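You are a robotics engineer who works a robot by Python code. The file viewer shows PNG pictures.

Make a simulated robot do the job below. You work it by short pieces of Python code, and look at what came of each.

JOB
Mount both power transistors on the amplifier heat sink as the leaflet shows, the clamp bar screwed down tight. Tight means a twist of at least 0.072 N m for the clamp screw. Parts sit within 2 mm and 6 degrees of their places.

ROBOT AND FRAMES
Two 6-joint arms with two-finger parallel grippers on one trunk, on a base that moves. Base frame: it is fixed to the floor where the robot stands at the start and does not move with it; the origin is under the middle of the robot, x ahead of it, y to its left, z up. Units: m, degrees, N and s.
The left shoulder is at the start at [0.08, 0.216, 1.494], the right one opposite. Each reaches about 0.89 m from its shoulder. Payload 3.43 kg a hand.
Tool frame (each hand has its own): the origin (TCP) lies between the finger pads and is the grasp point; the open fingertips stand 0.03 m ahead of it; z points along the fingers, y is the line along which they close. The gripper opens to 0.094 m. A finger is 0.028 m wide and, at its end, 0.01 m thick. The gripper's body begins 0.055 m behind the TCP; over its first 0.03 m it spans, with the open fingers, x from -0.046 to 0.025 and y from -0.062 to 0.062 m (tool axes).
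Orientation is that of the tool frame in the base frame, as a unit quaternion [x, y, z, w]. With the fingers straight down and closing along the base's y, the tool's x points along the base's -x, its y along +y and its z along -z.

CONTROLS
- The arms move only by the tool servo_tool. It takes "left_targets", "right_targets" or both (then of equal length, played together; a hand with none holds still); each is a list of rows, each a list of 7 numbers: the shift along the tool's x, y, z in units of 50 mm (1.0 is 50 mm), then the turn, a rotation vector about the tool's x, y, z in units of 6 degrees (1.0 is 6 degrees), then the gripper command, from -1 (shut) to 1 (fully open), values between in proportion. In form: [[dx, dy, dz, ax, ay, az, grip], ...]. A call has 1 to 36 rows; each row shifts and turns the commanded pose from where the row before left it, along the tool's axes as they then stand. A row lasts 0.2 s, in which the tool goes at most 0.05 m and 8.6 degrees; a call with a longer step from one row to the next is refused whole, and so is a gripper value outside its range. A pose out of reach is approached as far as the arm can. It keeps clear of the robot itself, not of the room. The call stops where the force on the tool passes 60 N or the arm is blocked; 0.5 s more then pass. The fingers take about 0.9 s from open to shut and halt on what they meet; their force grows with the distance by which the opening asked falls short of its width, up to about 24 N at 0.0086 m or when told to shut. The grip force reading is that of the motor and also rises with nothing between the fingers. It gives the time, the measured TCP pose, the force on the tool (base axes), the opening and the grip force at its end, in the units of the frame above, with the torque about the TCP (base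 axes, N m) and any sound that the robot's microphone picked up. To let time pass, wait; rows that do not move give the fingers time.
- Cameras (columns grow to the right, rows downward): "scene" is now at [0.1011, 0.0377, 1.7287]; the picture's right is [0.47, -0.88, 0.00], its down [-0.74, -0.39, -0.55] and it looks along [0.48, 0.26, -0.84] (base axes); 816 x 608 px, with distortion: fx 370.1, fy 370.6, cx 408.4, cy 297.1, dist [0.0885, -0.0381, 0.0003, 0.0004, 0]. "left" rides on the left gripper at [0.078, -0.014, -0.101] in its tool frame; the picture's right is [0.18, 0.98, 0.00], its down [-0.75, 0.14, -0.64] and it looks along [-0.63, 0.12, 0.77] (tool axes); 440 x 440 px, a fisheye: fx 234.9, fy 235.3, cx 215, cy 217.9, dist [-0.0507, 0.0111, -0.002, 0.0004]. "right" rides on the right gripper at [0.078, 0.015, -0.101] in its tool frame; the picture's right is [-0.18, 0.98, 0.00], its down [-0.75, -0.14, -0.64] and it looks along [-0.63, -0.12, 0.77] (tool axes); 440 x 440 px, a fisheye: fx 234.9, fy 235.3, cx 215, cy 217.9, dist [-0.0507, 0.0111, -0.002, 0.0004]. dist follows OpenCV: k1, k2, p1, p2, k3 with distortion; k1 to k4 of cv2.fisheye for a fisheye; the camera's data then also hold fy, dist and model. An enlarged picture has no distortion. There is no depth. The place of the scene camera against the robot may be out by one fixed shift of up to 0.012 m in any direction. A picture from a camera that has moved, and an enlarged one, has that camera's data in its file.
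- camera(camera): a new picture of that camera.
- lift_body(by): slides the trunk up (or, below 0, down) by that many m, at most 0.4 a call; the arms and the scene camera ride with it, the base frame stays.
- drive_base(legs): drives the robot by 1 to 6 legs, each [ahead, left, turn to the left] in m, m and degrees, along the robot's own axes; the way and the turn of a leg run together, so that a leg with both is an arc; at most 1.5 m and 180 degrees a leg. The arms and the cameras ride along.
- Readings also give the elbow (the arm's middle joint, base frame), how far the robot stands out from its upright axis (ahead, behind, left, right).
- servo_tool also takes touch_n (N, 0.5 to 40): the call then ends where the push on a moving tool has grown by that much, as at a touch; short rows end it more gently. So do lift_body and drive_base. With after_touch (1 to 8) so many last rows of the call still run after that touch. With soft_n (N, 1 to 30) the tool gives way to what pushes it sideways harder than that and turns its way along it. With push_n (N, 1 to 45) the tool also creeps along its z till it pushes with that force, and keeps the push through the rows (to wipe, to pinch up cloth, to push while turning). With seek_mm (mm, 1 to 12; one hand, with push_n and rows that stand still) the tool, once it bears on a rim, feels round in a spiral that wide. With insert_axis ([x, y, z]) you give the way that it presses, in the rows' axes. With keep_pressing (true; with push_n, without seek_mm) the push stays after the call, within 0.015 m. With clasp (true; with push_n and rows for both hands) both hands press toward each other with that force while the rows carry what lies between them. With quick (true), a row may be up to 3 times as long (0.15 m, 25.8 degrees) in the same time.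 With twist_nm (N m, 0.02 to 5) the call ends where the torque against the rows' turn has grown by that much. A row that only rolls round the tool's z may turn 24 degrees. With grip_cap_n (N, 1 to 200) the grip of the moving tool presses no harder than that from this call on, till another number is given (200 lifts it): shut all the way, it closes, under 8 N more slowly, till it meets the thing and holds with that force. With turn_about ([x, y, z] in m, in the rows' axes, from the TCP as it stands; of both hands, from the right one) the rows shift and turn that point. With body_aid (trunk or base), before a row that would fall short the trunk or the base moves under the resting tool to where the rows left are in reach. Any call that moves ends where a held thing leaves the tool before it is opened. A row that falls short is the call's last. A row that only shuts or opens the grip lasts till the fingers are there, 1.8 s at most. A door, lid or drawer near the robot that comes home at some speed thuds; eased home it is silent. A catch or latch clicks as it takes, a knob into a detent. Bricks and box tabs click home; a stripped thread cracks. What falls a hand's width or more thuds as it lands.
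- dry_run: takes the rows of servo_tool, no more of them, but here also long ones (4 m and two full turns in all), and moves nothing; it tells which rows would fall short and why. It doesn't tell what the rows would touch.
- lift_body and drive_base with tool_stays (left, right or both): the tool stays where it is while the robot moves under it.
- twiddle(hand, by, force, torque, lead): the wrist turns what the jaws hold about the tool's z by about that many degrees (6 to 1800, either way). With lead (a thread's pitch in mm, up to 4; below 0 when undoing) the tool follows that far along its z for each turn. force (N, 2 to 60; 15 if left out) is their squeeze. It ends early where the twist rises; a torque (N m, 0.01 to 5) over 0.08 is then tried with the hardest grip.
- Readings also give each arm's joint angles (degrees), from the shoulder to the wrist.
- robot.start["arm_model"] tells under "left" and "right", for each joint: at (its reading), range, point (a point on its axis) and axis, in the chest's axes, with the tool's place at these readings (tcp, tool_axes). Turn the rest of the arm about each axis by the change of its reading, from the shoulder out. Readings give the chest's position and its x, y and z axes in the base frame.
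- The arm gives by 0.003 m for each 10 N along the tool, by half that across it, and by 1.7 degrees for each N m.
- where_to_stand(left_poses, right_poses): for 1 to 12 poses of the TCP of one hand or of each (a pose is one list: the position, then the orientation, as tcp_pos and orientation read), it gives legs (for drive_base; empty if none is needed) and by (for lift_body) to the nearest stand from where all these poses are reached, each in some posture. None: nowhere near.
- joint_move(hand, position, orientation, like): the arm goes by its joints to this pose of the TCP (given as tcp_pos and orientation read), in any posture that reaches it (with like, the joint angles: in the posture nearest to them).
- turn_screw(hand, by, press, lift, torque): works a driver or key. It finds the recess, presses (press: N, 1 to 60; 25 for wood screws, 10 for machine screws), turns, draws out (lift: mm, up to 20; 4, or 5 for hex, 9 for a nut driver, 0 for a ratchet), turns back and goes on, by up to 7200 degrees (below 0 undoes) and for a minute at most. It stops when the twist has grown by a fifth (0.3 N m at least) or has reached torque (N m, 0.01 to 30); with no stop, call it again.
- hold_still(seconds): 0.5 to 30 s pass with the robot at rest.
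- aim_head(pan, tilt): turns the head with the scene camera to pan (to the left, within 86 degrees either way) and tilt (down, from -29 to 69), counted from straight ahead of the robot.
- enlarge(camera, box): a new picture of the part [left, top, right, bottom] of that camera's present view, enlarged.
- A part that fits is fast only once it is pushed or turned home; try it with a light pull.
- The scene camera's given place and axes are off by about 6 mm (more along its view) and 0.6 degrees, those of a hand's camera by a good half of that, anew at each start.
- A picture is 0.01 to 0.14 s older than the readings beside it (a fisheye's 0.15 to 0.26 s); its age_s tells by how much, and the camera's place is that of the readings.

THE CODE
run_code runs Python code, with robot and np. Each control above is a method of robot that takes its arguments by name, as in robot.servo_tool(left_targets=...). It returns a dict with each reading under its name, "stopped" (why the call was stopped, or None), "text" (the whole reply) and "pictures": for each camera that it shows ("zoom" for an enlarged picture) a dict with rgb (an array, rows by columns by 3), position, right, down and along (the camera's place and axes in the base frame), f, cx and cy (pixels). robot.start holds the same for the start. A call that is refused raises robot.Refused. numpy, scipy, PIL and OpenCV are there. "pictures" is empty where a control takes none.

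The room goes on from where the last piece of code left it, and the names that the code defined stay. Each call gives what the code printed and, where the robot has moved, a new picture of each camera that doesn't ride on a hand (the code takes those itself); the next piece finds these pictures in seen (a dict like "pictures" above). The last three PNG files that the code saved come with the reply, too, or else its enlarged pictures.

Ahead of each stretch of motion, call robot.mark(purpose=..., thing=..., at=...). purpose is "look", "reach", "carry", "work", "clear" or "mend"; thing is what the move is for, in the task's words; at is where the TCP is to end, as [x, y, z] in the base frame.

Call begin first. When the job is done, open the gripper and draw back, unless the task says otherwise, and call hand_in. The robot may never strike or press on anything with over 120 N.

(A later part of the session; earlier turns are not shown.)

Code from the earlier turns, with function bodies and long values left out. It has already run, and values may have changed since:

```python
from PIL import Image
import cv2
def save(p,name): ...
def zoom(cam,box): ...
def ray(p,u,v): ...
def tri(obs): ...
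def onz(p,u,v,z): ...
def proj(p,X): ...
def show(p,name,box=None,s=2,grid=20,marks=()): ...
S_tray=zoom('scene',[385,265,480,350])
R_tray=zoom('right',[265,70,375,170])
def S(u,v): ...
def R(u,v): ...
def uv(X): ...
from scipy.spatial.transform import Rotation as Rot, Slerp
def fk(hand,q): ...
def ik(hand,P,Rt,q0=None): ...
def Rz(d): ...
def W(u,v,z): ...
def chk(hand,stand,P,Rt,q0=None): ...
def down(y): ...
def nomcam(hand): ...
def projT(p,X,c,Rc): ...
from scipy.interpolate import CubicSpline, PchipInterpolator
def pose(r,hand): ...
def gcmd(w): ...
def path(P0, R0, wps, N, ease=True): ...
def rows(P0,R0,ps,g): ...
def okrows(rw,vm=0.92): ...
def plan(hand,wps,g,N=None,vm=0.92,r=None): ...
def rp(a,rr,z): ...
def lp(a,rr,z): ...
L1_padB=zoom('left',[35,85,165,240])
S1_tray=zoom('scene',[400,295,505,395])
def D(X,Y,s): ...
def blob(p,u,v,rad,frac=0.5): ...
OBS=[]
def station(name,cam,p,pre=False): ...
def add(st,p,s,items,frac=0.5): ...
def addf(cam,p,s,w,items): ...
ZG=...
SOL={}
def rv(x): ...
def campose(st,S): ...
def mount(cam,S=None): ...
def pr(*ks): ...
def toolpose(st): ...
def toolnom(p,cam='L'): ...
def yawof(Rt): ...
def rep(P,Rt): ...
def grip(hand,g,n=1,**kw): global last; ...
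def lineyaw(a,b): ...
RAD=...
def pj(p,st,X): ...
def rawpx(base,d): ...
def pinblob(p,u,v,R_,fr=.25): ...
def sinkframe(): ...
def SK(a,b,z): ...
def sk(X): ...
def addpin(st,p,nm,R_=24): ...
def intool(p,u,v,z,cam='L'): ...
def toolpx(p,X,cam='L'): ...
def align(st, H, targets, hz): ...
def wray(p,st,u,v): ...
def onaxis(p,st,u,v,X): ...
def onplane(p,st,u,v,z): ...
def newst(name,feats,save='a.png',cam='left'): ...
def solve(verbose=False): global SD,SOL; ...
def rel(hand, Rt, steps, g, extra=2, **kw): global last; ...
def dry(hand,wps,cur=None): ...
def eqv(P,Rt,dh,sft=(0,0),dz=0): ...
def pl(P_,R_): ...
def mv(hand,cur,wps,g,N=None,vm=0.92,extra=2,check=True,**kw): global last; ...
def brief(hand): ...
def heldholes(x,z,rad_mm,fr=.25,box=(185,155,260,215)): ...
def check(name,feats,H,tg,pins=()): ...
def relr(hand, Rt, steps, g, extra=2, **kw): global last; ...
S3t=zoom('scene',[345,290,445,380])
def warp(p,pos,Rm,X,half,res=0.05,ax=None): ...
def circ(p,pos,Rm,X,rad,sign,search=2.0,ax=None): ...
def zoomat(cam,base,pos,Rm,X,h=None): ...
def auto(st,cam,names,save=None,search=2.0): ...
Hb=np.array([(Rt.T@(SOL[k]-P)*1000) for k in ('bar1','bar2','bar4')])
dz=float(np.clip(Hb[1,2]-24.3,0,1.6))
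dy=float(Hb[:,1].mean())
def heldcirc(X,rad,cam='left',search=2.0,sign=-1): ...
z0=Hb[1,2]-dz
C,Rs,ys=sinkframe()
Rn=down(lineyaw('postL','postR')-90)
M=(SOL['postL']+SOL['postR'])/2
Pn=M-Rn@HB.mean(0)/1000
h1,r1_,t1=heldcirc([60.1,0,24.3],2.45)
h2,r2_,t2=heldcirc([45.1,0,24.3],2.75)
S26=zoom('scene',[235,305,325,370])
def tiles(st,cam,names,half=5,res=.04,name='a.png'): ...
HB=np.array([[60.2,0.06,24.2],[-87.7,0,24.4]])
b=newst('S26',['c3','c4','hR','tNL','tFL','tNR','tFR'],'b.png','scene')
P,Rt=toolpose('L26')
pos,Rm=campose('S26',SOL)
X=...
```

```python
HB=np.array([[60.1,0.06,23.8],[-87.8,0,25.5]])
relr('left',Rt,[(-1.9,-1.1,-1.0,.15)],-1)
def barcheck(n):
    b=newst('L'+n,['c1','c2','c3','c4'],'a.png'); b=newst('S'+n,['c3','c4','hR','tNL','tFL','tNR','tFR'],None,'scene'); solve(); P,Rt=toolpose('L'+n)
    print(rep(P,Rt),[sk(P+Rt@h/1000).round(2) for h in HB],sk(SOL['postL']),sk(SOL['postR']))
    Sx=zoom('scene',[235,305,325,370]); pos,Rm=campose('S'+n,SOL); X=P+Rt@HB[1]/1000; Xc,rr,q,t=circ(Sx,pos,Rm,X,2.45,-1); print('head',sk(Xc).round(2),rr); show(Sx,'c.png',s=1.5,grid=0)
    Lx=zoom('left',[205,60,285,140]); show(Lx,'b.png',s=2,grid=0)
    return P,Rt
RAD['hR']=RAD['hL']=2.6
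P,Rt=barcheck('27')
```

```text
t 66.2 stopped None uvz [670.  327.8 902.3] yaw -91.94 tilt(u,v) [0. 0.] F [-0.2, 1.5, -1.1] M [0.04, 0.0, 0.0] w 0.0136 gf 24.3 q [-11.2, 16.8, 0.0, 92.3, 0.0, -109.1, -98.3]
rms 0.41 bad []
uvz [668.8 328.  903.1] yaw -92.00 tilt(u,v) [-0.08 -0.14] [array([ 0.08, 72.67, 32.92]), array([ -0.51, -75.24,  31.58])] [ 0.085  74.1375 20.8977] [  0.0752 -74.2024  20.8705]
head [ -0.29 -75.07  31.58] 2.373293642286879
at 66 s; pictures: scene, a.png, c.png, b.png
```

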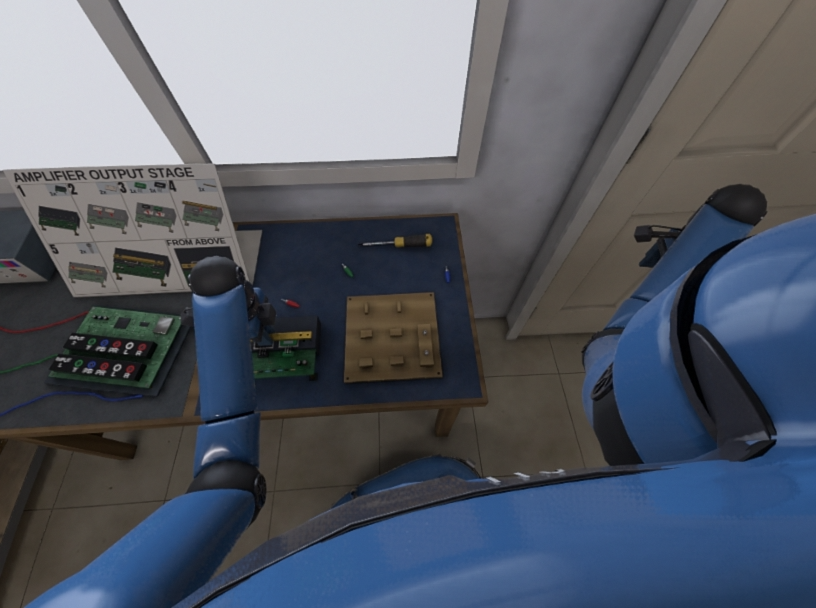

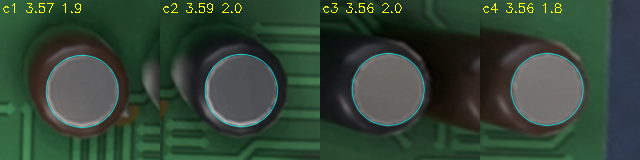

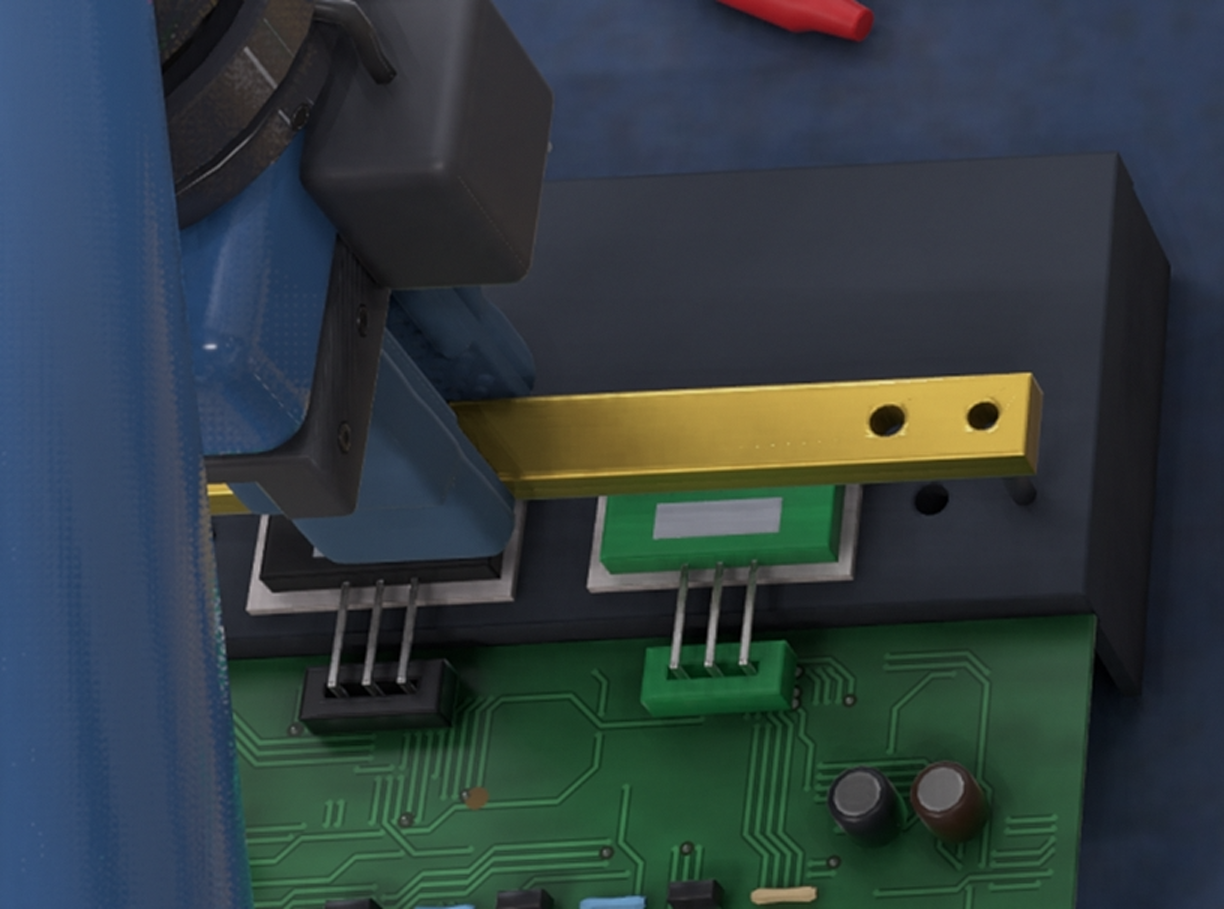

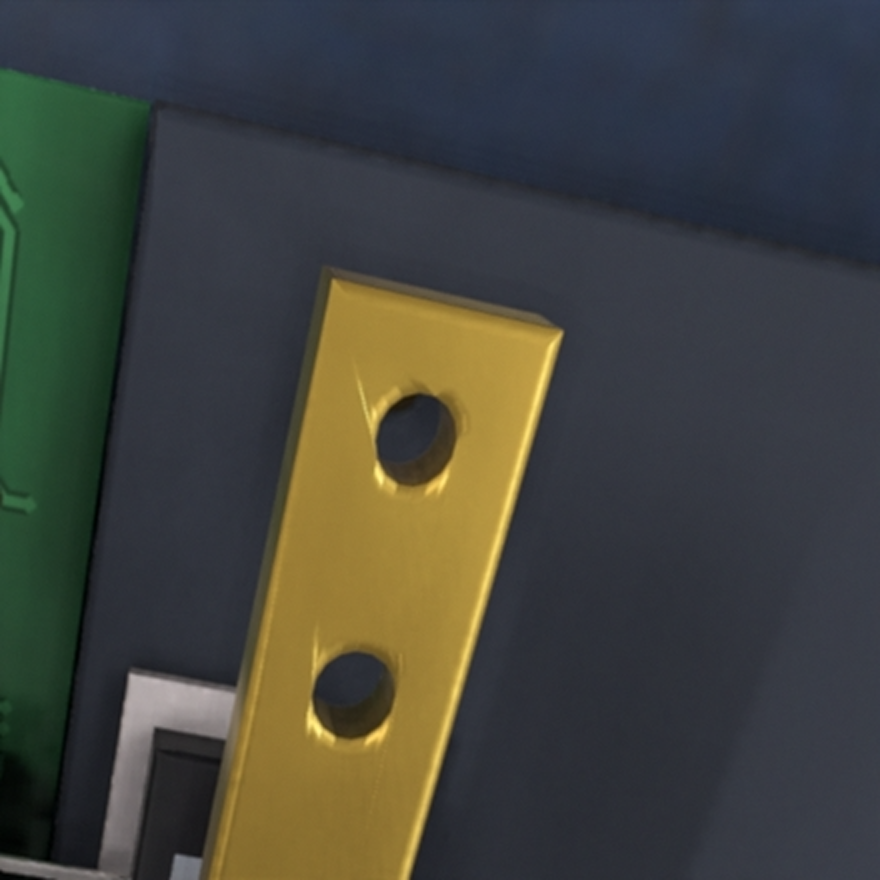

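```python
robot.mark(purpose='carry',thing='clamp bar',at=(P+[0,0,-.016]).tolist())
relr('left',Rt,[(.15,1.0,-1.0),(0,0,-1.5),(0,0,-1.5),(0,0,-2),(0,0,-3),(0,0,-3),(0,0,-3),(0,0,-2),(0,0,-1.8)],-1,touch_n=6)
P,Rt=barcheck('28')
```

```text
t 68.9 stopped stopped in row 11 (left hand): the force on the tool changed by as much as was asked; the commanded pose now lies on the row's line, as far along as the tool got uvz [668.7 329.4 886.6] yaw -91.85 tilt(u,v) [-0.07  0.09] F [0.8, -0.1, -0.3] M [0.05, 0.05, 0.0] w 0.0136 gf 23.9 q [-11.0, 16.4, 0.0, 89.9, -0.1, -106.3, -98.3]
  >> stopped in row 11 (left hand): the force on the tool changed by as much as was asked; the commanded pose now lies on the row's line, as far along as the tool got
rms 0.41 bad []
uvz [669.4 328.9 886.4] yaw -91.93 tilt(u,v) [-0.01  0.06] [array([ 0.8 , 73.72, 16.29]), array([  0.35, -74.17,  14.44])] [ 0.0765 74.1174 20.8942] [  0.0652 -74.1815  20.8666]
head [  0.91 -73.51  14.44] 2.4878548876330466
at 69 s; pictures: scene, a.png, c.png, b.png
```

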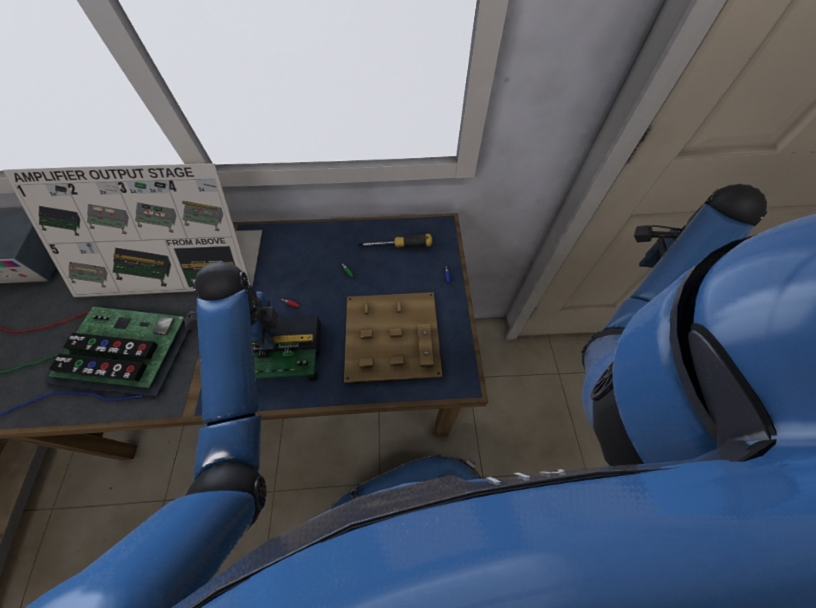

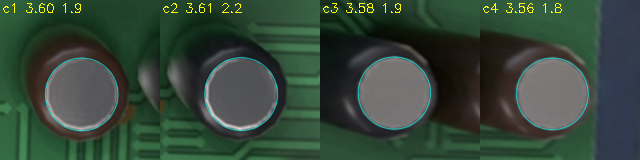

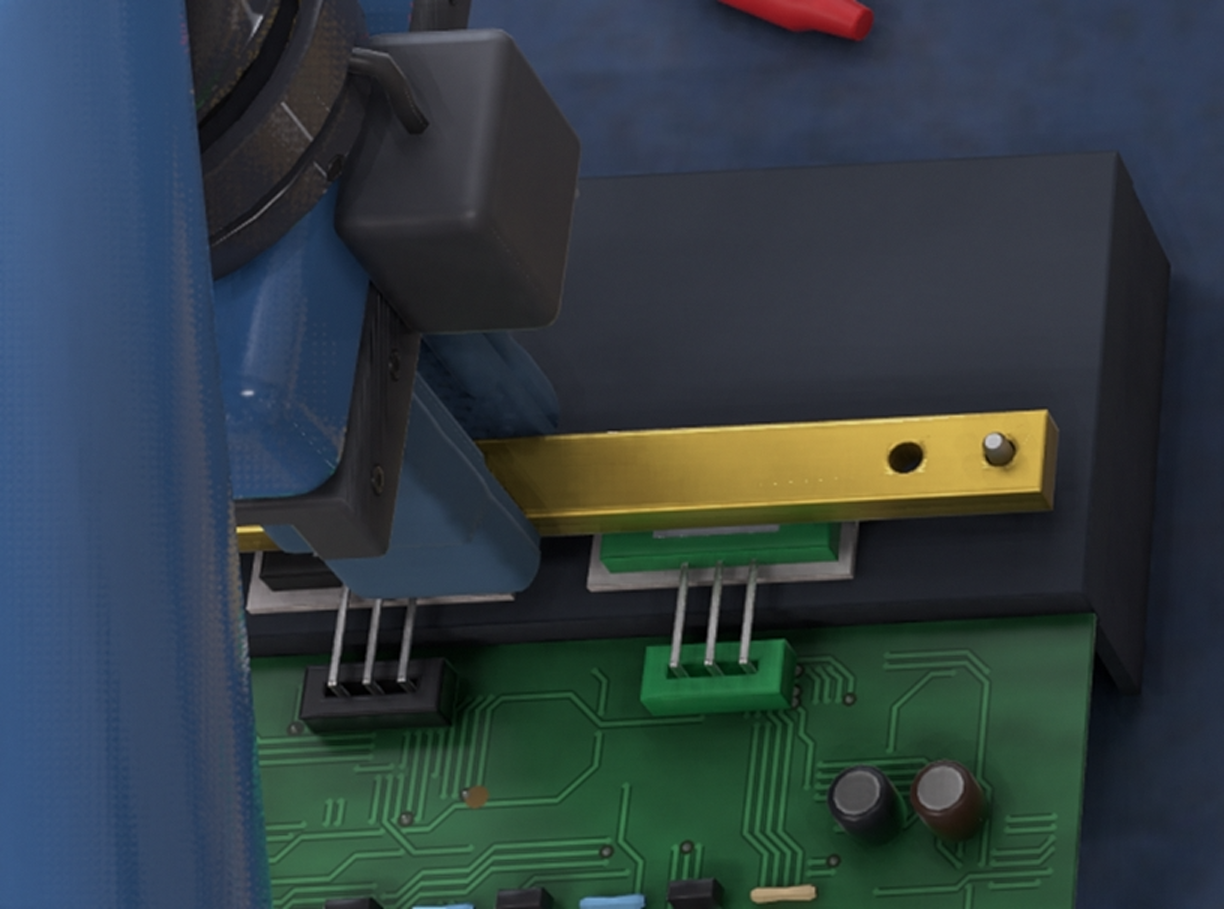

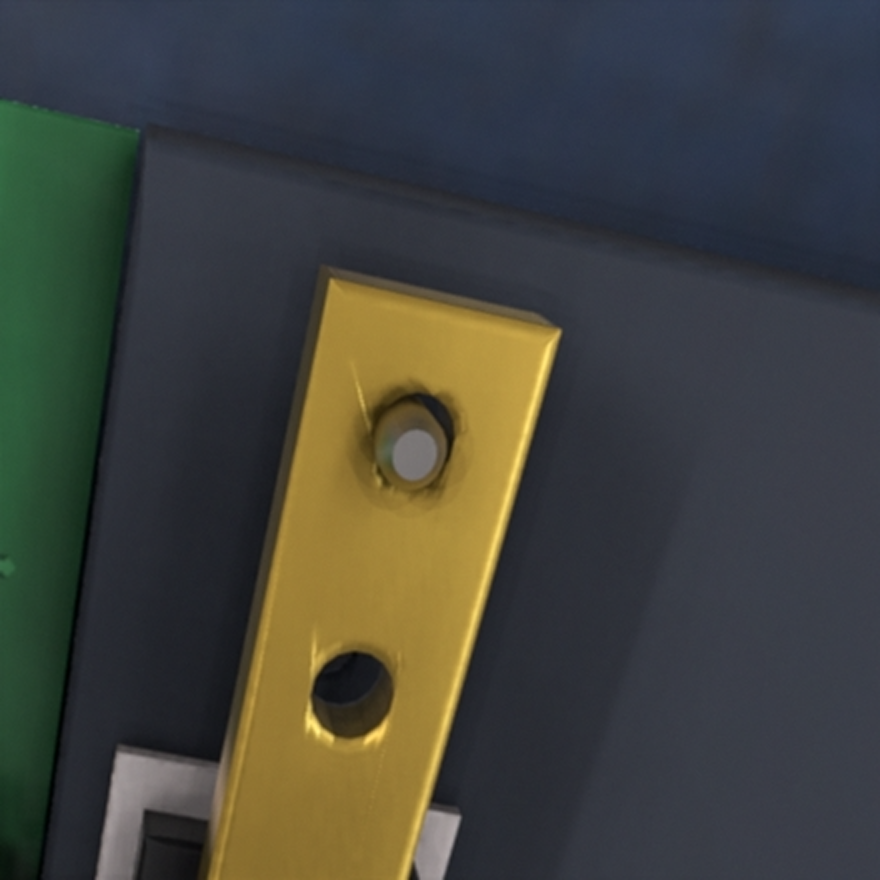

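```python
add('S0',S_tray,1.5,[('s1',858,651),('s2',891,490),('blkNL',781,743),('blkNR',895,766)])
add('R0',R_tray,2,[('s1',119,548),('s2',149,681)])
add('S1',S1_tray,1.5,[('s1',862,627),('s2',872,438),('blkNL',784,732),('blkNR',912,748)])
add('S3',S3t,1.5,[('s1',928,628),('s2',911,423),('blkNL',866,756),('blkNR',1002,748)])
add('L1',L1_padB,2,[('s1',295,478),('s2',378,704),('blkNL',388,333),('blkNR',193,292)])
ZG.append(['s1','s2']); ZG.append(['blkNL','blkNR']); solve(); pr('s1','s2','blkNL','blkNR','tNR')
Sz=zoom('scene',[412,322,442,362]); show(Sz,'a.png',s=1.3,grid=50,marks=[pj(Sz,'S28',SOL[k])[0] for k in ('s1','s2')])
show(L1_padB,'b.png',box=[120,200,230,370],s=5,grid=10,marks=[pj(L1_padB,'L1',SOL[k])[0] for k in ('s1','s2')])
Lk=zoom('scene',[205,178,262,232]) if False else None
```

```text
rms 0.43 bad []
s1 [619.9 -15.5 832.1] +- [0.4 0.3 0.7]
s2 [669.8 -16.9 832.1] +- [0.4 0.4 0.7]
blkNL [595.6   0.4 820.5] +- [0.4 0.4 0.7]
blkNR [595.  -29.8 820.5] +- [0.4 0.4 0.7]
tNR [577.4 -39.1 807.4] +- [0.4 0.4 0.7]
at 69 s; pictures: a.png, b.png
```

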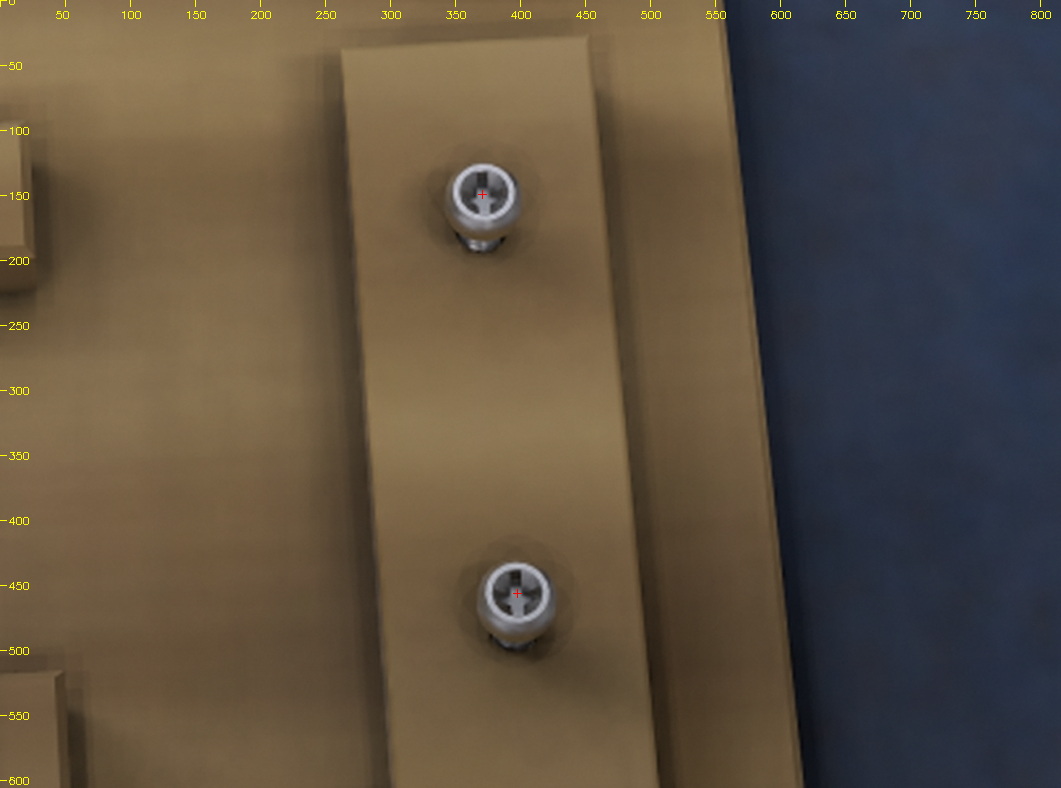

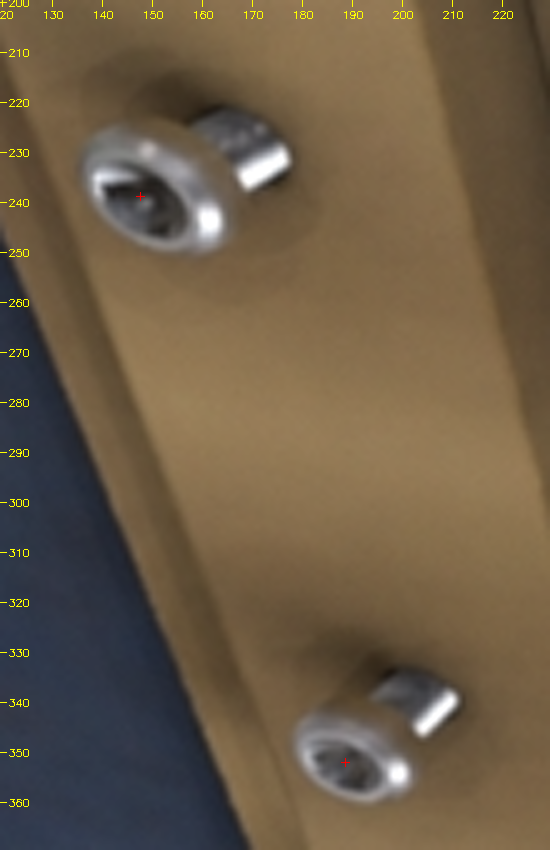

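```python
P,Rt=toolpose('L28'); C,Rs,ys=sinkframe()
robot.mark(purpose='clear',thing='clamp bar',at=(P+[0,0,.025]).tolist())
grip('left',gcmd(.022))
Rn=down(ys-90); tg=SOL['s1']+W(0,.001,.0255)
robot.mark(purpose='reach',thing='clamp screw',at=tg.tolist())
mv('left',(P,Rt),[(P+[0,0,.014],Rt),(SK(-3,-20,64),Rn),(SK(-15,-120,62),Rn),(tg+W(.003,.03,.030),Rn),(tg+[0,0,.012],Rn),(tg,Rn)],gcmd(.022),N=14)
b=newst('L29',['tNL','tFL'],'a.png'); show(b,'b.png',s=2,grid=40)
L29=zoom('left',[190,150,260,220]); show(L29,'c.png',s=2,grid=40,marks=[pj(L29,'L29',SOL['s1'])[0]])
```

```text
t 69.4 stopped None uvz [669.  329.3 886.3] yaw -91.85 tilt(u,v) [-0.07  0.09] F [-0.3, -0.3, -0.3] M [-0.04, -0.01, 0.03] w 0.0222 gf 0.1 q [-11.1, 16.4, 0.0, 89.8, -0.1, -106.3, -98.3]
t 72.7 stopped None uvz [622.  -13.6 855.6] yaw -91.85 tilt(u,v) [-0.07  0.09] F [-0.4, -0.1, -0.2] M [-0.02, -0.04, 0.01] w 0.0222 gf 0.0 q [-53.6, 23.3, 0.0, 74.1, -0.1, -97.6, -55.8]
out tNL
out tFL
at 73 s; pictures: scene, b.png, c.png
```

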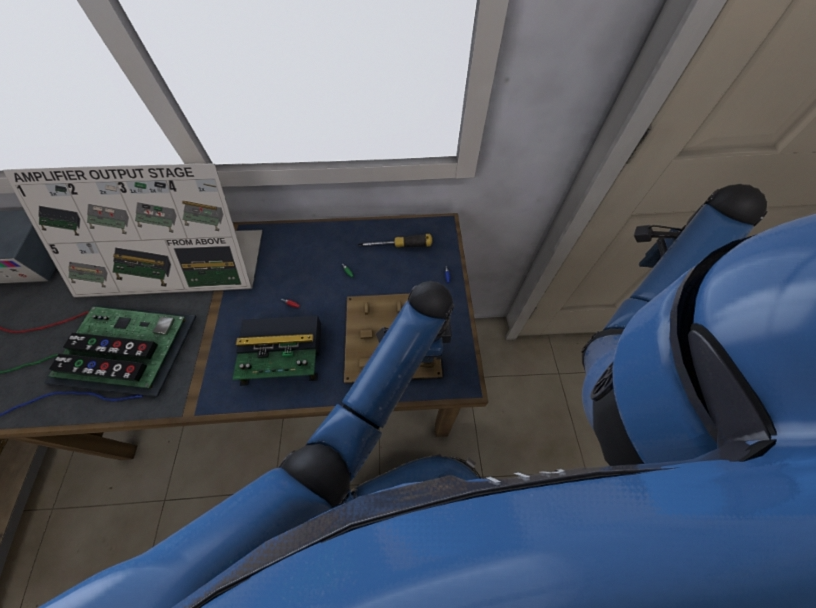

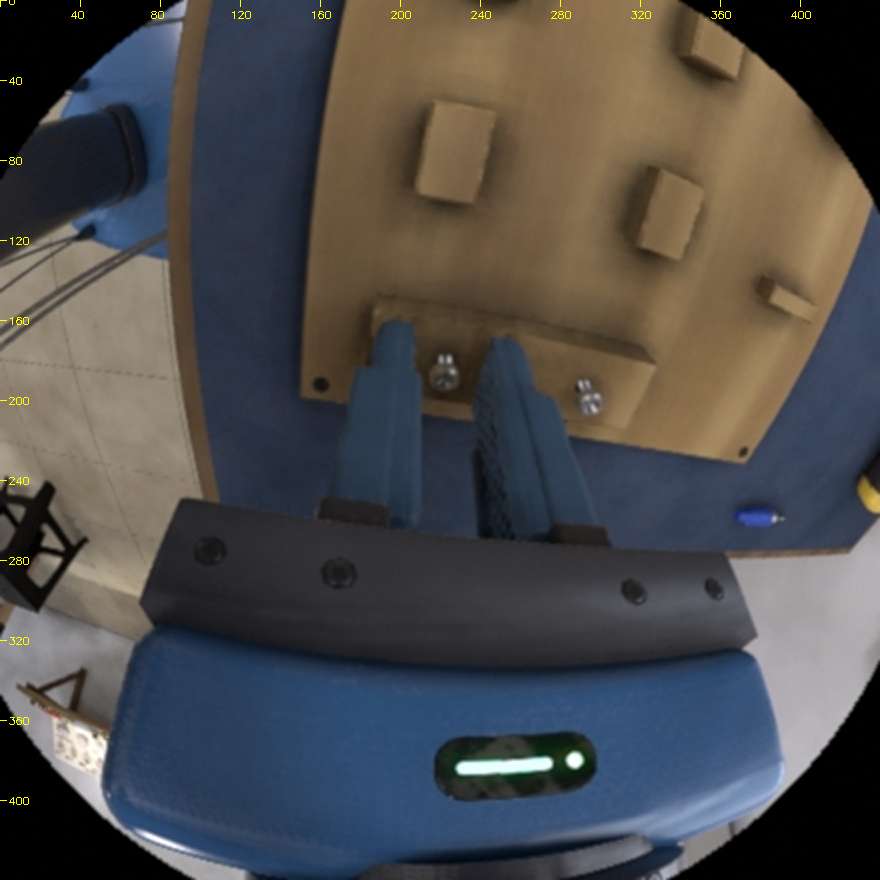

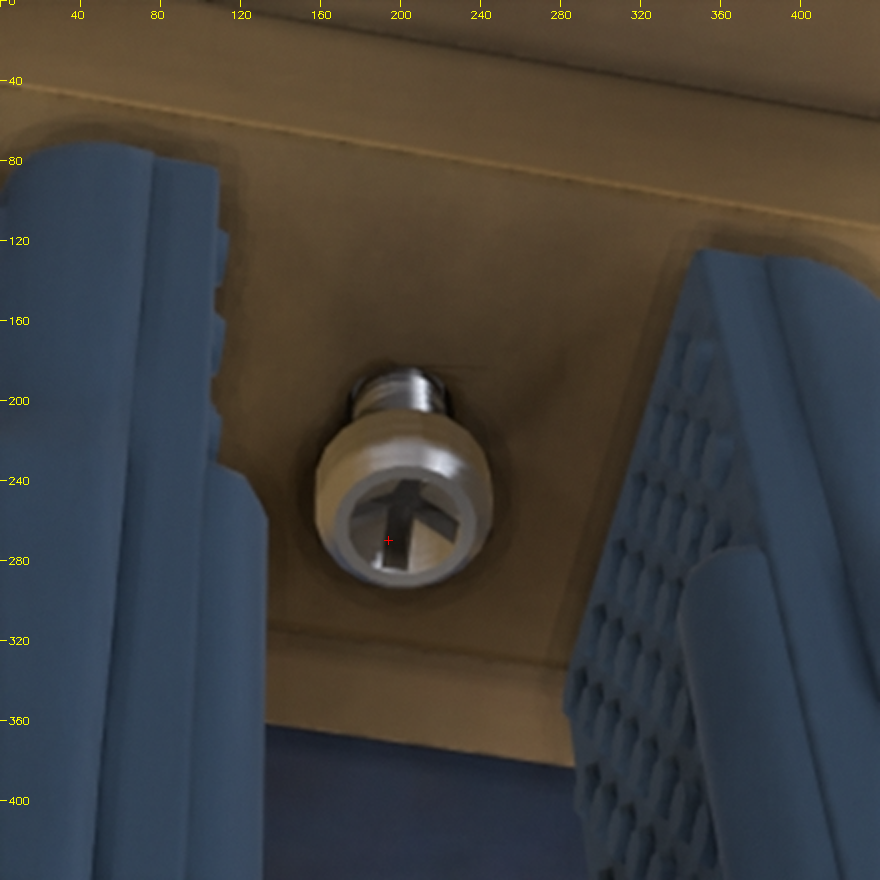

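```python
add('L29',L29,2,[('s1',404,526)]); auto('L29','left',['tNR','tFR'],'a.png')
L29b=zoom('left',[260,165,330,235]); pos,Rm=campose('L29',SOL); Xc,rr,q,t=circ(L29b,pos,Rm,SOL['s2'],2.9,-1); d=Rm.T@(Xc-pos); print('s2',rr,q); show(L29b,'b.png',s=1.5,grid=40,marks=[pj(L29b,'L29',Xc)[0]])
b=newst('S29',['c1','c2','c3','c4','tNL','tFL'],None,'scene'); solve()
P,Rt=toolpose('L29'); hs=Rt.T@(SOL['s1']-P)*1000; print(rep(P,Rt),hs); pr('s1','s2')
for X,Y in ((315,500),(493,500)): print(intool(L29,*D(X,Y,2),hs[2]+2.5))
for X,Y in ((356,400),(446,400)): print(intool(L29,*D(X,Y,2),hs[2]+11))
S29=zoom('scene',[230,310,325,375]); pos,Rm=campose('S29',SOL); mk=[]
BH={}
for k,v in (('L',59),('R',-59)):
    Xc,rr,q,t=circ(S29,pos,Rm,SK(0,v,16),2.75,-1); print(k,sk(Xc),rr); BH[k]=Xc; mk.append(pj(S29,'S29',Xc)[0])
show(S29,'c.png',s=1.5,grid=0,marks=mk)
```

```text
s2 2.7331788335914258 1.0763378143310547
rms 0.42 bad []
uvz [620.3 -14.6 855.5] yaw -91.82 tilt(u,v) [-0.14  0.08] [-0.8891 -0.0988 23.631 ]
s1 [620.1 -15.4 831.9] +- [0.3 0.3 0.7]
s2 [669.9 -16.8 831.9] +- [0.4 0.3 0.7]
[-1.7229 -4.5045 26.131 ]
[-0.107   4.5037 26.131 ]
[-0.4947 -2.4419 34.631 ]
[ 0.3573  2.3002 34.631 ]
L [ 0.4594 58.8517 16.    ] 2.651205266055468
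R [  0.1897 -59.1952  16.    ] 2.6628589974406616
at 73 s; pictures: a.png, b.png, c.png
```

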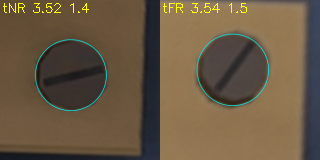

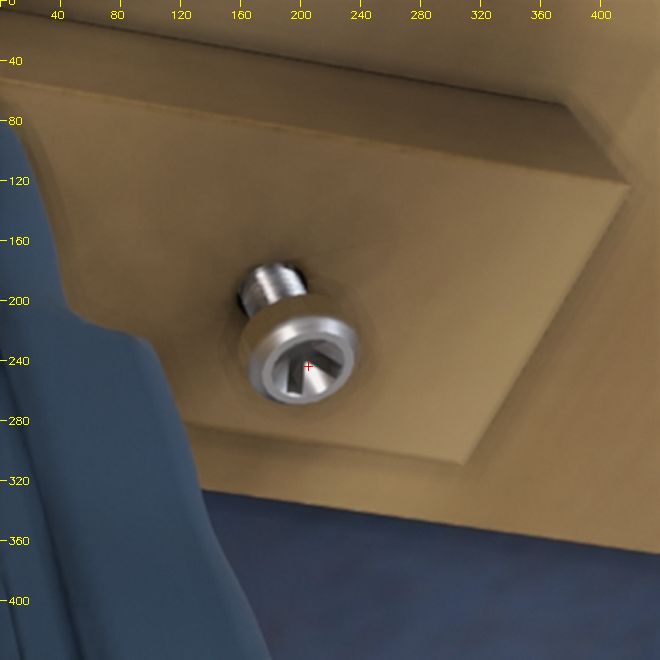

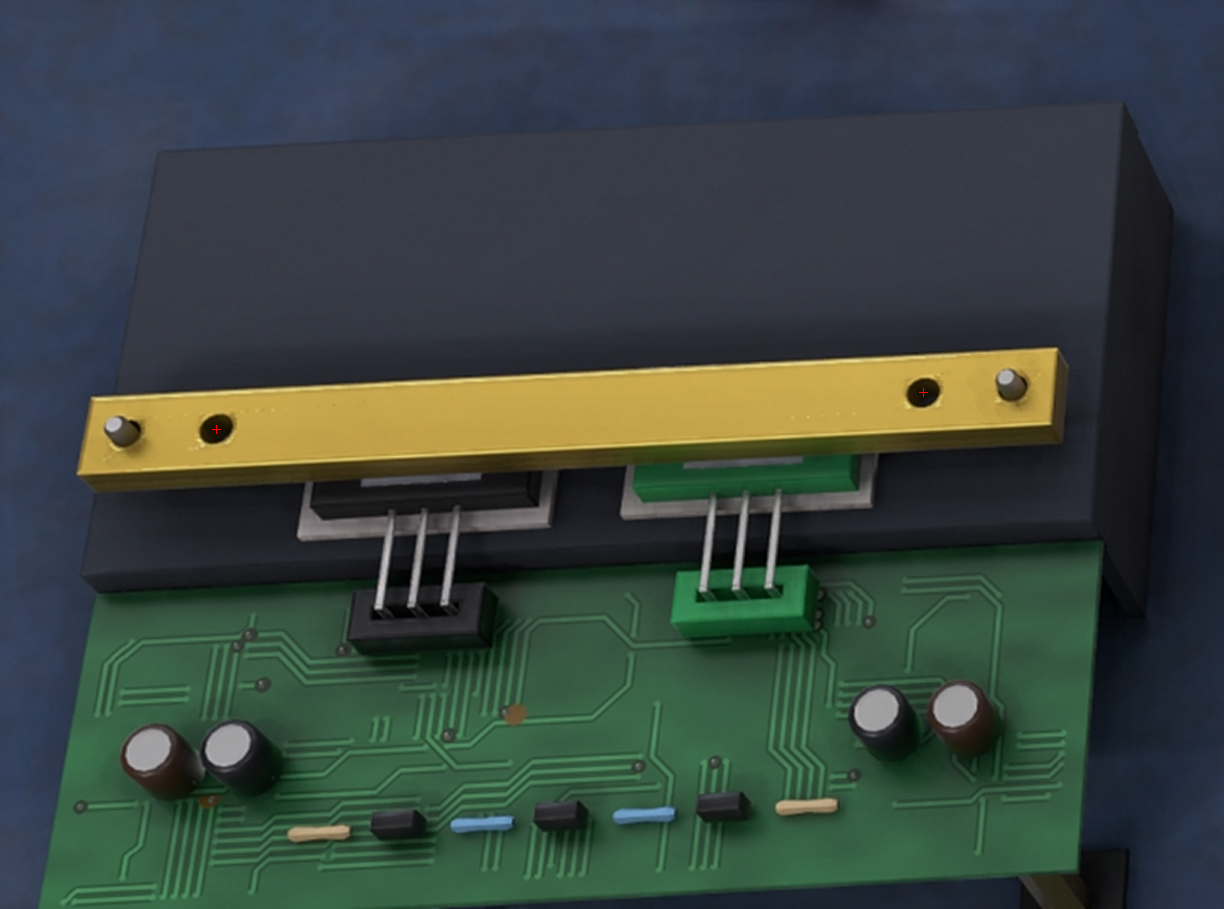

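```python
last=robot.servo_tool(left_targets=[[-.5/50,0,-.7/50,0,0,0,gcmd(.022)],[0,0,0,0,0,0,-1]],grip_cap_n=200); brief('left')
L30=zoom('left',[190,150,260,220]); show(L30,'a.png',s=2,grid=40)
b=newst('L30',['tNR','tFR'],None); solve(); P,Rt=toolpose('L30'); print(rep(P,Rt),Rt.T@(SOL['s1']-P)*1000)
if .007<last['left_gripper_width']<.0105:
    C,Rs,ys=sinkframe(); Rn=down(ys-90)
    Pn=BH['L']+[0,0,.0485+.005]
    robot.mark(purpose='carry',thing='clamp screw',at=Pn.tolist())
    wp=[(P+[0,0,.008],Rt),(P+[0,0,.017],Rt),(P+W(0,.004,.030),Rt),(W(.635,.08,.910),Rn),(SK(-12,-110,78),Rn),(SK(-2,0,79),Rn),(Pn+W(0,-.012,.006),Rn),(Pn,Rn)]
    mv('left',(P,Rt),wp,-1,N=17)
    L31=zoom('left',[190,130,260,200]); show(L31,'b.png',s=2,grid=40)
    b=newst('L31',['c1','c2','c3','c4'],'c.png'); solve(); P,Rt=toolpose('L31'); print(rep(P,Rt),sk(P))
```

```text
t 73.6 stopped None uvz [621.9 -14.3 856.2] yaw -91.85 tilt(u,v) [-0.07  0.09] F [0.1, -0.2, 0.2] M [0.0, 0.01, 0.02] w 0.0082 gf 23.6 q [-53.7, 23.5, 0.0, 74.0, -0.1, -97.6, -55.7]
rms 0.42 bad []
uvz [620.2 -16.1 856.3] yaw -91.84 tilt(u,v) [-0.1   0.12] [ 0.641  -0.2348 24.2732]
Traceback (most recent call last):
  File "code61", line 10, in <module>
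    mv('left',(P,Rt),wp,-1,N=17)
    ~~^^^^^^^^^^^^^^^^^^^^^^^^^^
  File "code34", line 11, in mv
    rw=rows(P0,R0,path(P0,R0,wps,N),g)
                  ~~~~^^^^^^^^^^^^^
  File "code14", line 17, in path
    return [(cs(x),sl(x).as_matrix()) for x in tt]
                   ~~^^^
ValueError: Interpolation times must be within the range [0.0, 0.9999999999999998], both inclusive.
at 74 s; pictures: scene, a.png
```

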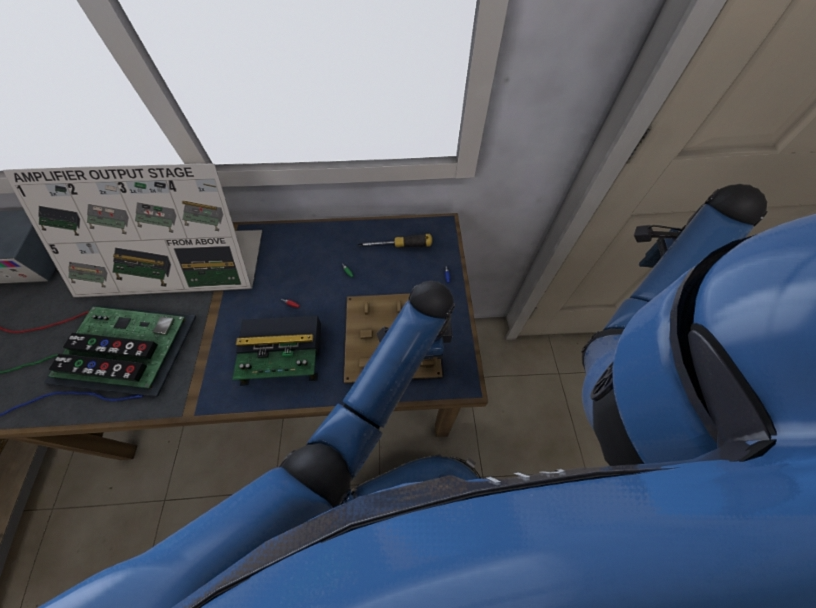

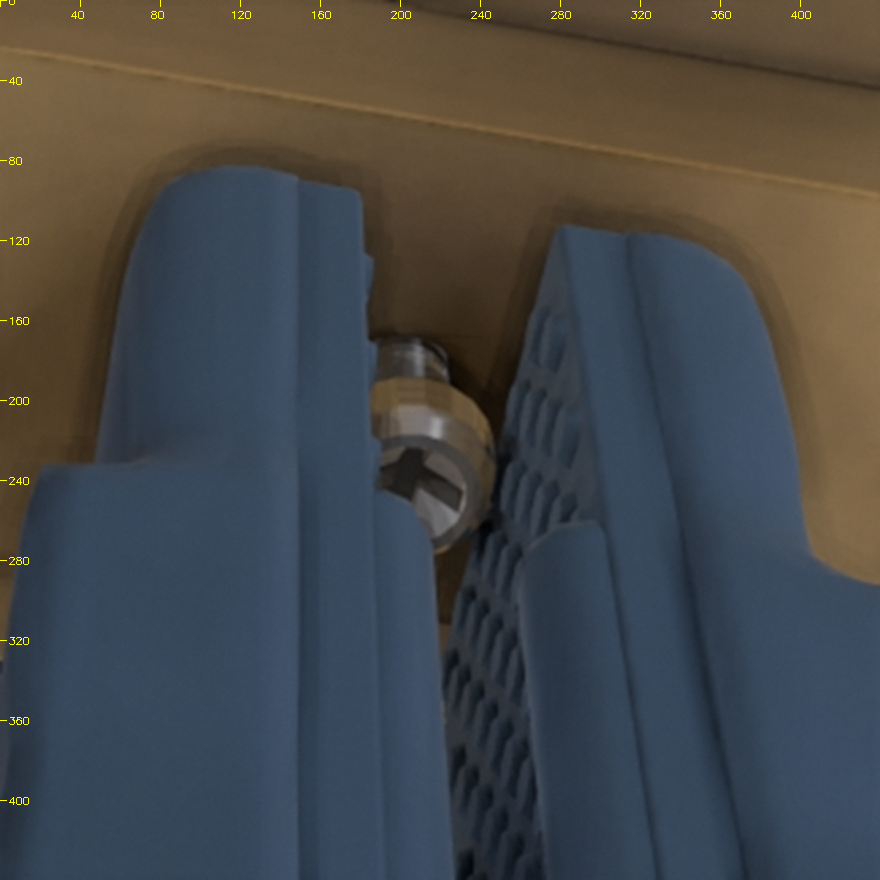

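```python
def path(P0,R0,wps,N,ease=True):
    Ps=np.array([P0]+[w[0] for w in wps]); Rs_=Rot.from_matrix(np.array([R0]+[w[1] for w in wps]))
    seg=np.maximum(np.linalg.norm(np.diff(Ps,axis=0),axis=1)/0.05,np.degrees((Rs_[1:]*Rs_[:-1].inv()).magnitude())/8.6)+1e-6
    s=np.r_[0,np.cumsum(seg)]/seg.sum(); s[-1]=1
    cs=PchipInterpolator(s,Ps); sl=Slerp(s,Rs_); k=np.arange(N)+.5
    vel=np.minimum(1,np.minimum(k,N-k)/2.5) if ease is True else (np.minimum(1,np.minimum(k+1.2,N-k)/2.5) if ease=='out' else np.ones(N))
    return [(cs(x),sl(x).as_matrix()) for x in np.clip(np.cumsum(vel)/vel.sum(),0,1)]
def run(hand,cur,ps,g,extra=2,**kw):
    global last
    rw=rows(*cur,ps,g); assert okrows(rw,.99),'step too long'
    t=robot.dry_run(**{hand+'_targets':rw})['text']
    if 'every row' not in t: print(t); raise RuntimeError('out of reach, nothing moved')
    rw+=[[0,0,0,0,0,0,rw[-1][6]]]*extra
    last=robot.servo_tool(**{hand+'_targets':rw},**kw); brief(hand); return last
def carry_screw(P,Rt,Pn,Rn,mid,N):
    pre=[(P+[0,0,.005],Rt),(P+[0,0,.013],Rt),(P+[0,0,.023],Rt)]
    ps=pre+path(*pre[-1],mid+[(Pn+W(0,-.010,.006),Rn),(Pn,Rn)],N,'out')
    run('left',(P,Rt),ps,-1)
carry_screw(P,Rt,Pn,Rn,[(P+W(.003,.02,.038),Rt),(W(.635,.08,.912),Rn),(SK(-12,-110,78),Rn),(SK(-2,0,79),Rn)],14)
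L31=zoom('left',[190,130,260,200]); show(L31,'b.png',s=2,grid=40)
b=newst('L31',['c1','c2','c3','c4'],'c.png'); solve(); P,Rt=toolpose('L31'); print(rep(P,Rt),sk(P))
```

```text
t 77.5 stopped None uvz [671.6 374.9 913.6] yaw -91.85 tilt(u,v) [-0.07  0.09] F [0.0, -0.7, 0.4] M [-0.02, -0.05, 0.03] w 0.0082 gf 23.9 q [-5.4, 18.7, 0.0, 91.6, -0.2, -110.4, -104.0]
rms 0.42 bad []
uvz [670.6 374.6 913.8] yaw -91.92 tilt(u,v) [-0.12  0.06] [ 0.4973 59.2861 67.3452]
at 78 s; pictures: scene, b.png, c.png
```

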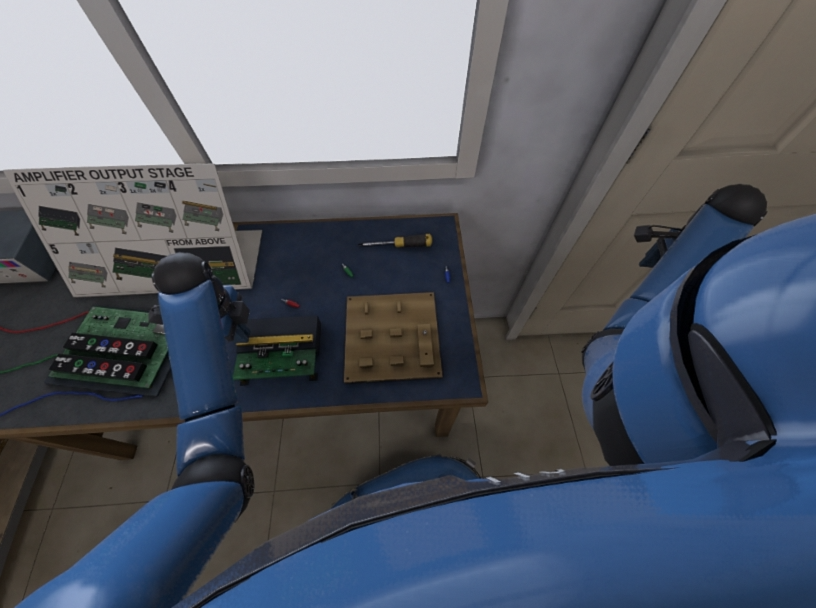

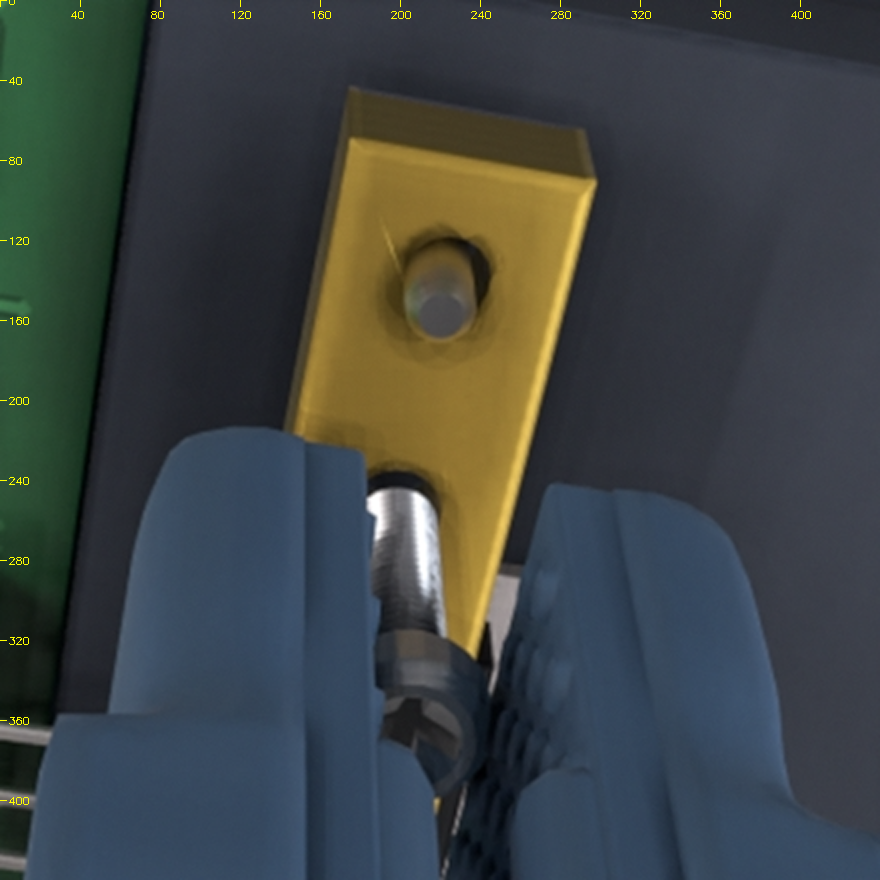

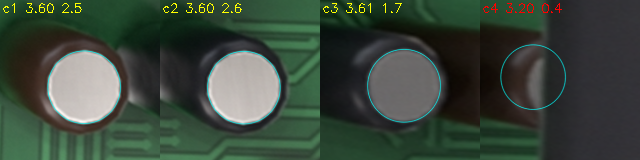

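```python
def overlay(p,curves,name,box=None,s=4,gam=.7):
    l,t,r_,b_=box or [0,0,p['rgb'].shape[1],p['rgb'].shape[0]]
    im=cv2.resize((255*(p['rgb'][t:b_,l:r_]/255.)**gam).astype(np.uint8),None,fx=s,fy=s,interpolation=cv2.INTER_CUBIC).copy()
    for pts,col in curves:
        for u,v in pts: cv2.circle(im,(int(round((u-l+.5)*s-.5)),int(round((v-t+.5)*s-.5))),1,col,-1)
    Image.fromarray(im).save(name)
th_=np.linspace(0,2*np.pi,28,endpoint=False)
def tcirc(p,c,r,cam='L'): return [toolpx(p,[c[0]+r*np.cos(a),c[1]+r*np.sin(a),c[2]],cam) for a in th_]
def wcirc(p,st,X,r): return [pj(p,st,X+np.array([np.cos(a),np.sin(a),0])*r/1000)[0] for a in th_]
hx=intool(L30,*D(404,496,2),24.3); print('head top',hx)
pos,Rm=campose('L31',SOL); Xc,rr,q,t=circ(L31,pos,Rm,SOL['postL'],1.2,1); print('post',sk(Xc),rr,q)
cur=[(tcirc(L31,hx,3.7),(0,255,0)),(tcirc(L31,hx+[0,0,3.9],4.55),(0,255,0)),(tcirc(L31,hx+[0,0,24],2.4),(255,0,0)),(wcirc(L31,'L31',BH['L'],2.75),(0,255,255)),(wcirc(L31,'L31',BH['L']+sinkframe()[1]@[0,.015,0],2.45),(0,255,255))]
overlay(L31,cur,'a.png',[150,100,290,420],s=3.5)
S31=zoom('scene',[222,322,272,362]); show(S31,'b.png',s=1.2,grid=0,marks=[pj(S31,'S29',BH['L'])[0]])
print('tip assumed',sk(P+Rt@(hx+[0,0,24])/1000))
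```

```text
head top [ 0.4669 -0.3346 24.3   ]
post [-1.5744 74.5184 20.8877] 0.6788828544628893 0.996978759765625
tip assumed [ 0.0622 59.7998 19.0465]
at 78 s; pictures: a.png, b.png
```

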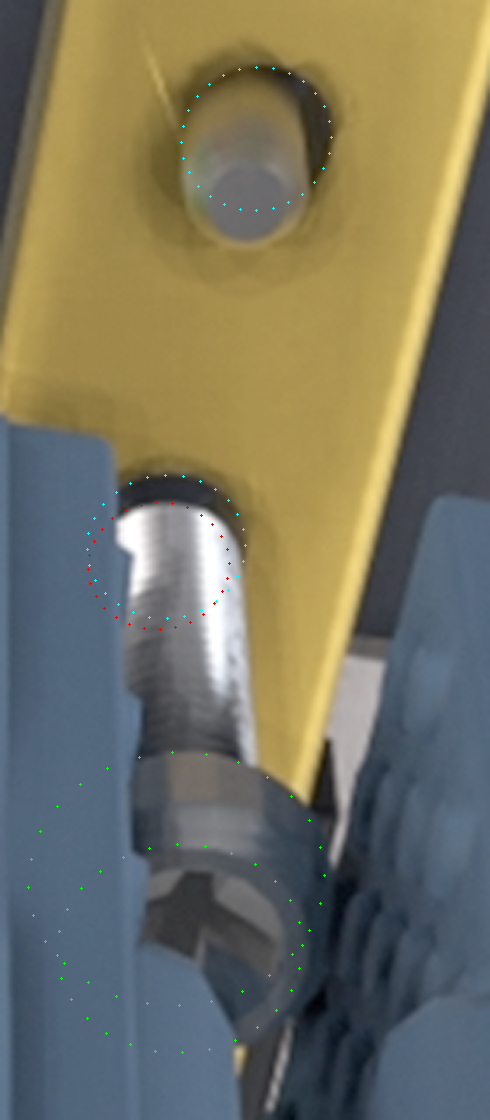

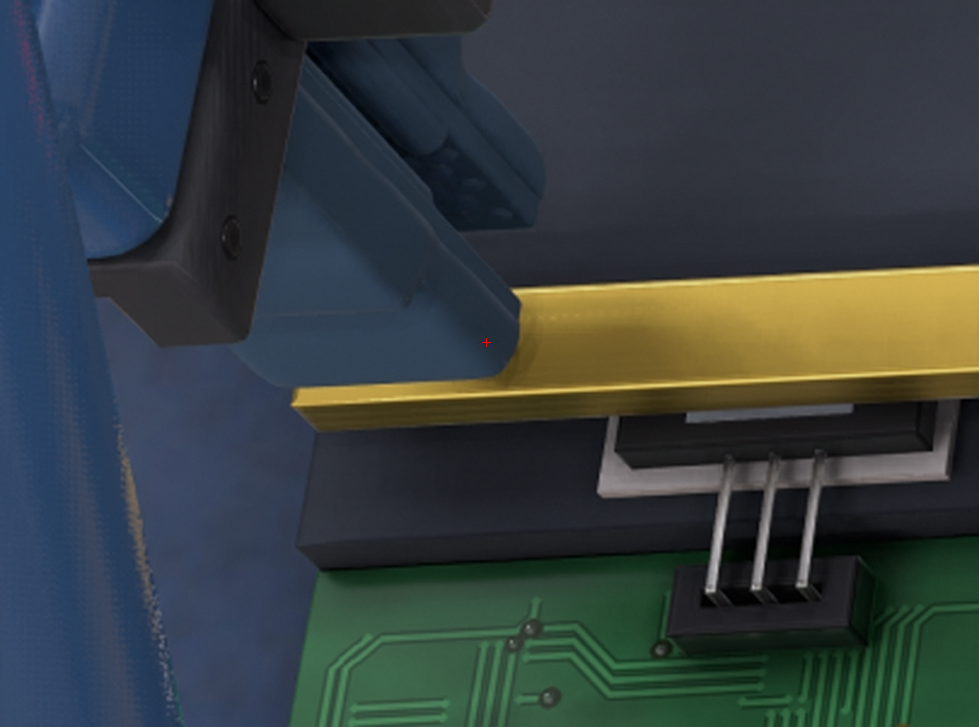

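```python
TIP=np.array([.45,.05,48.3])
relr('left',Rt,[(0,-.65,-1.3)],-1)
def scheck(n,side,feats=('c1','c2','c3')):
    b=newst('L'+n,list(feats),None); solve(); P,Rt=toolpose('L'+n); T=sk(P+Rt@TIP/1000); print(rep(P,Rt),'tip',T.round(2),'need',(sk(BH[side])-T).round(2))
    p=zoom('left',[190,130,260,200]); sg=1 if side=='L' else -1
    cur=[(tcirc(p,hx,3.7),(0,255,0)),(tcirc(p,TIP,2.43),(255,0,0)),(wcirc(p,'L'+n,BH[side],2.75),(0,255,255))]
    overlay(p,cur,'a.png',[150,100,290,420],s=3); return P,Rt,p
P,Rt,p=scheck('32','L')
```

```text
t 78.2 stopped None uvz [669.7 374.2 913.9] yaw -91.85 tilt(u,v) [-0.07  0.09] F [0.8, 0.2, -0.3] M [-0.03, 0.0, 0.02] w 0.0082 gf 24.0 q [-5.6, 18.5, 0.0, 91.8, -0.2, -110.4, -103.9]
rms 0.42 bad []
uvz [669.9 373.2 913.6] yaw -91.96 tilt(u,v) [-0.06  0.07] tip [-0.13 58.48 18.68] need [ 0.82  0.47 -3.06]
at 78 s; pictures: scene, a.png
```

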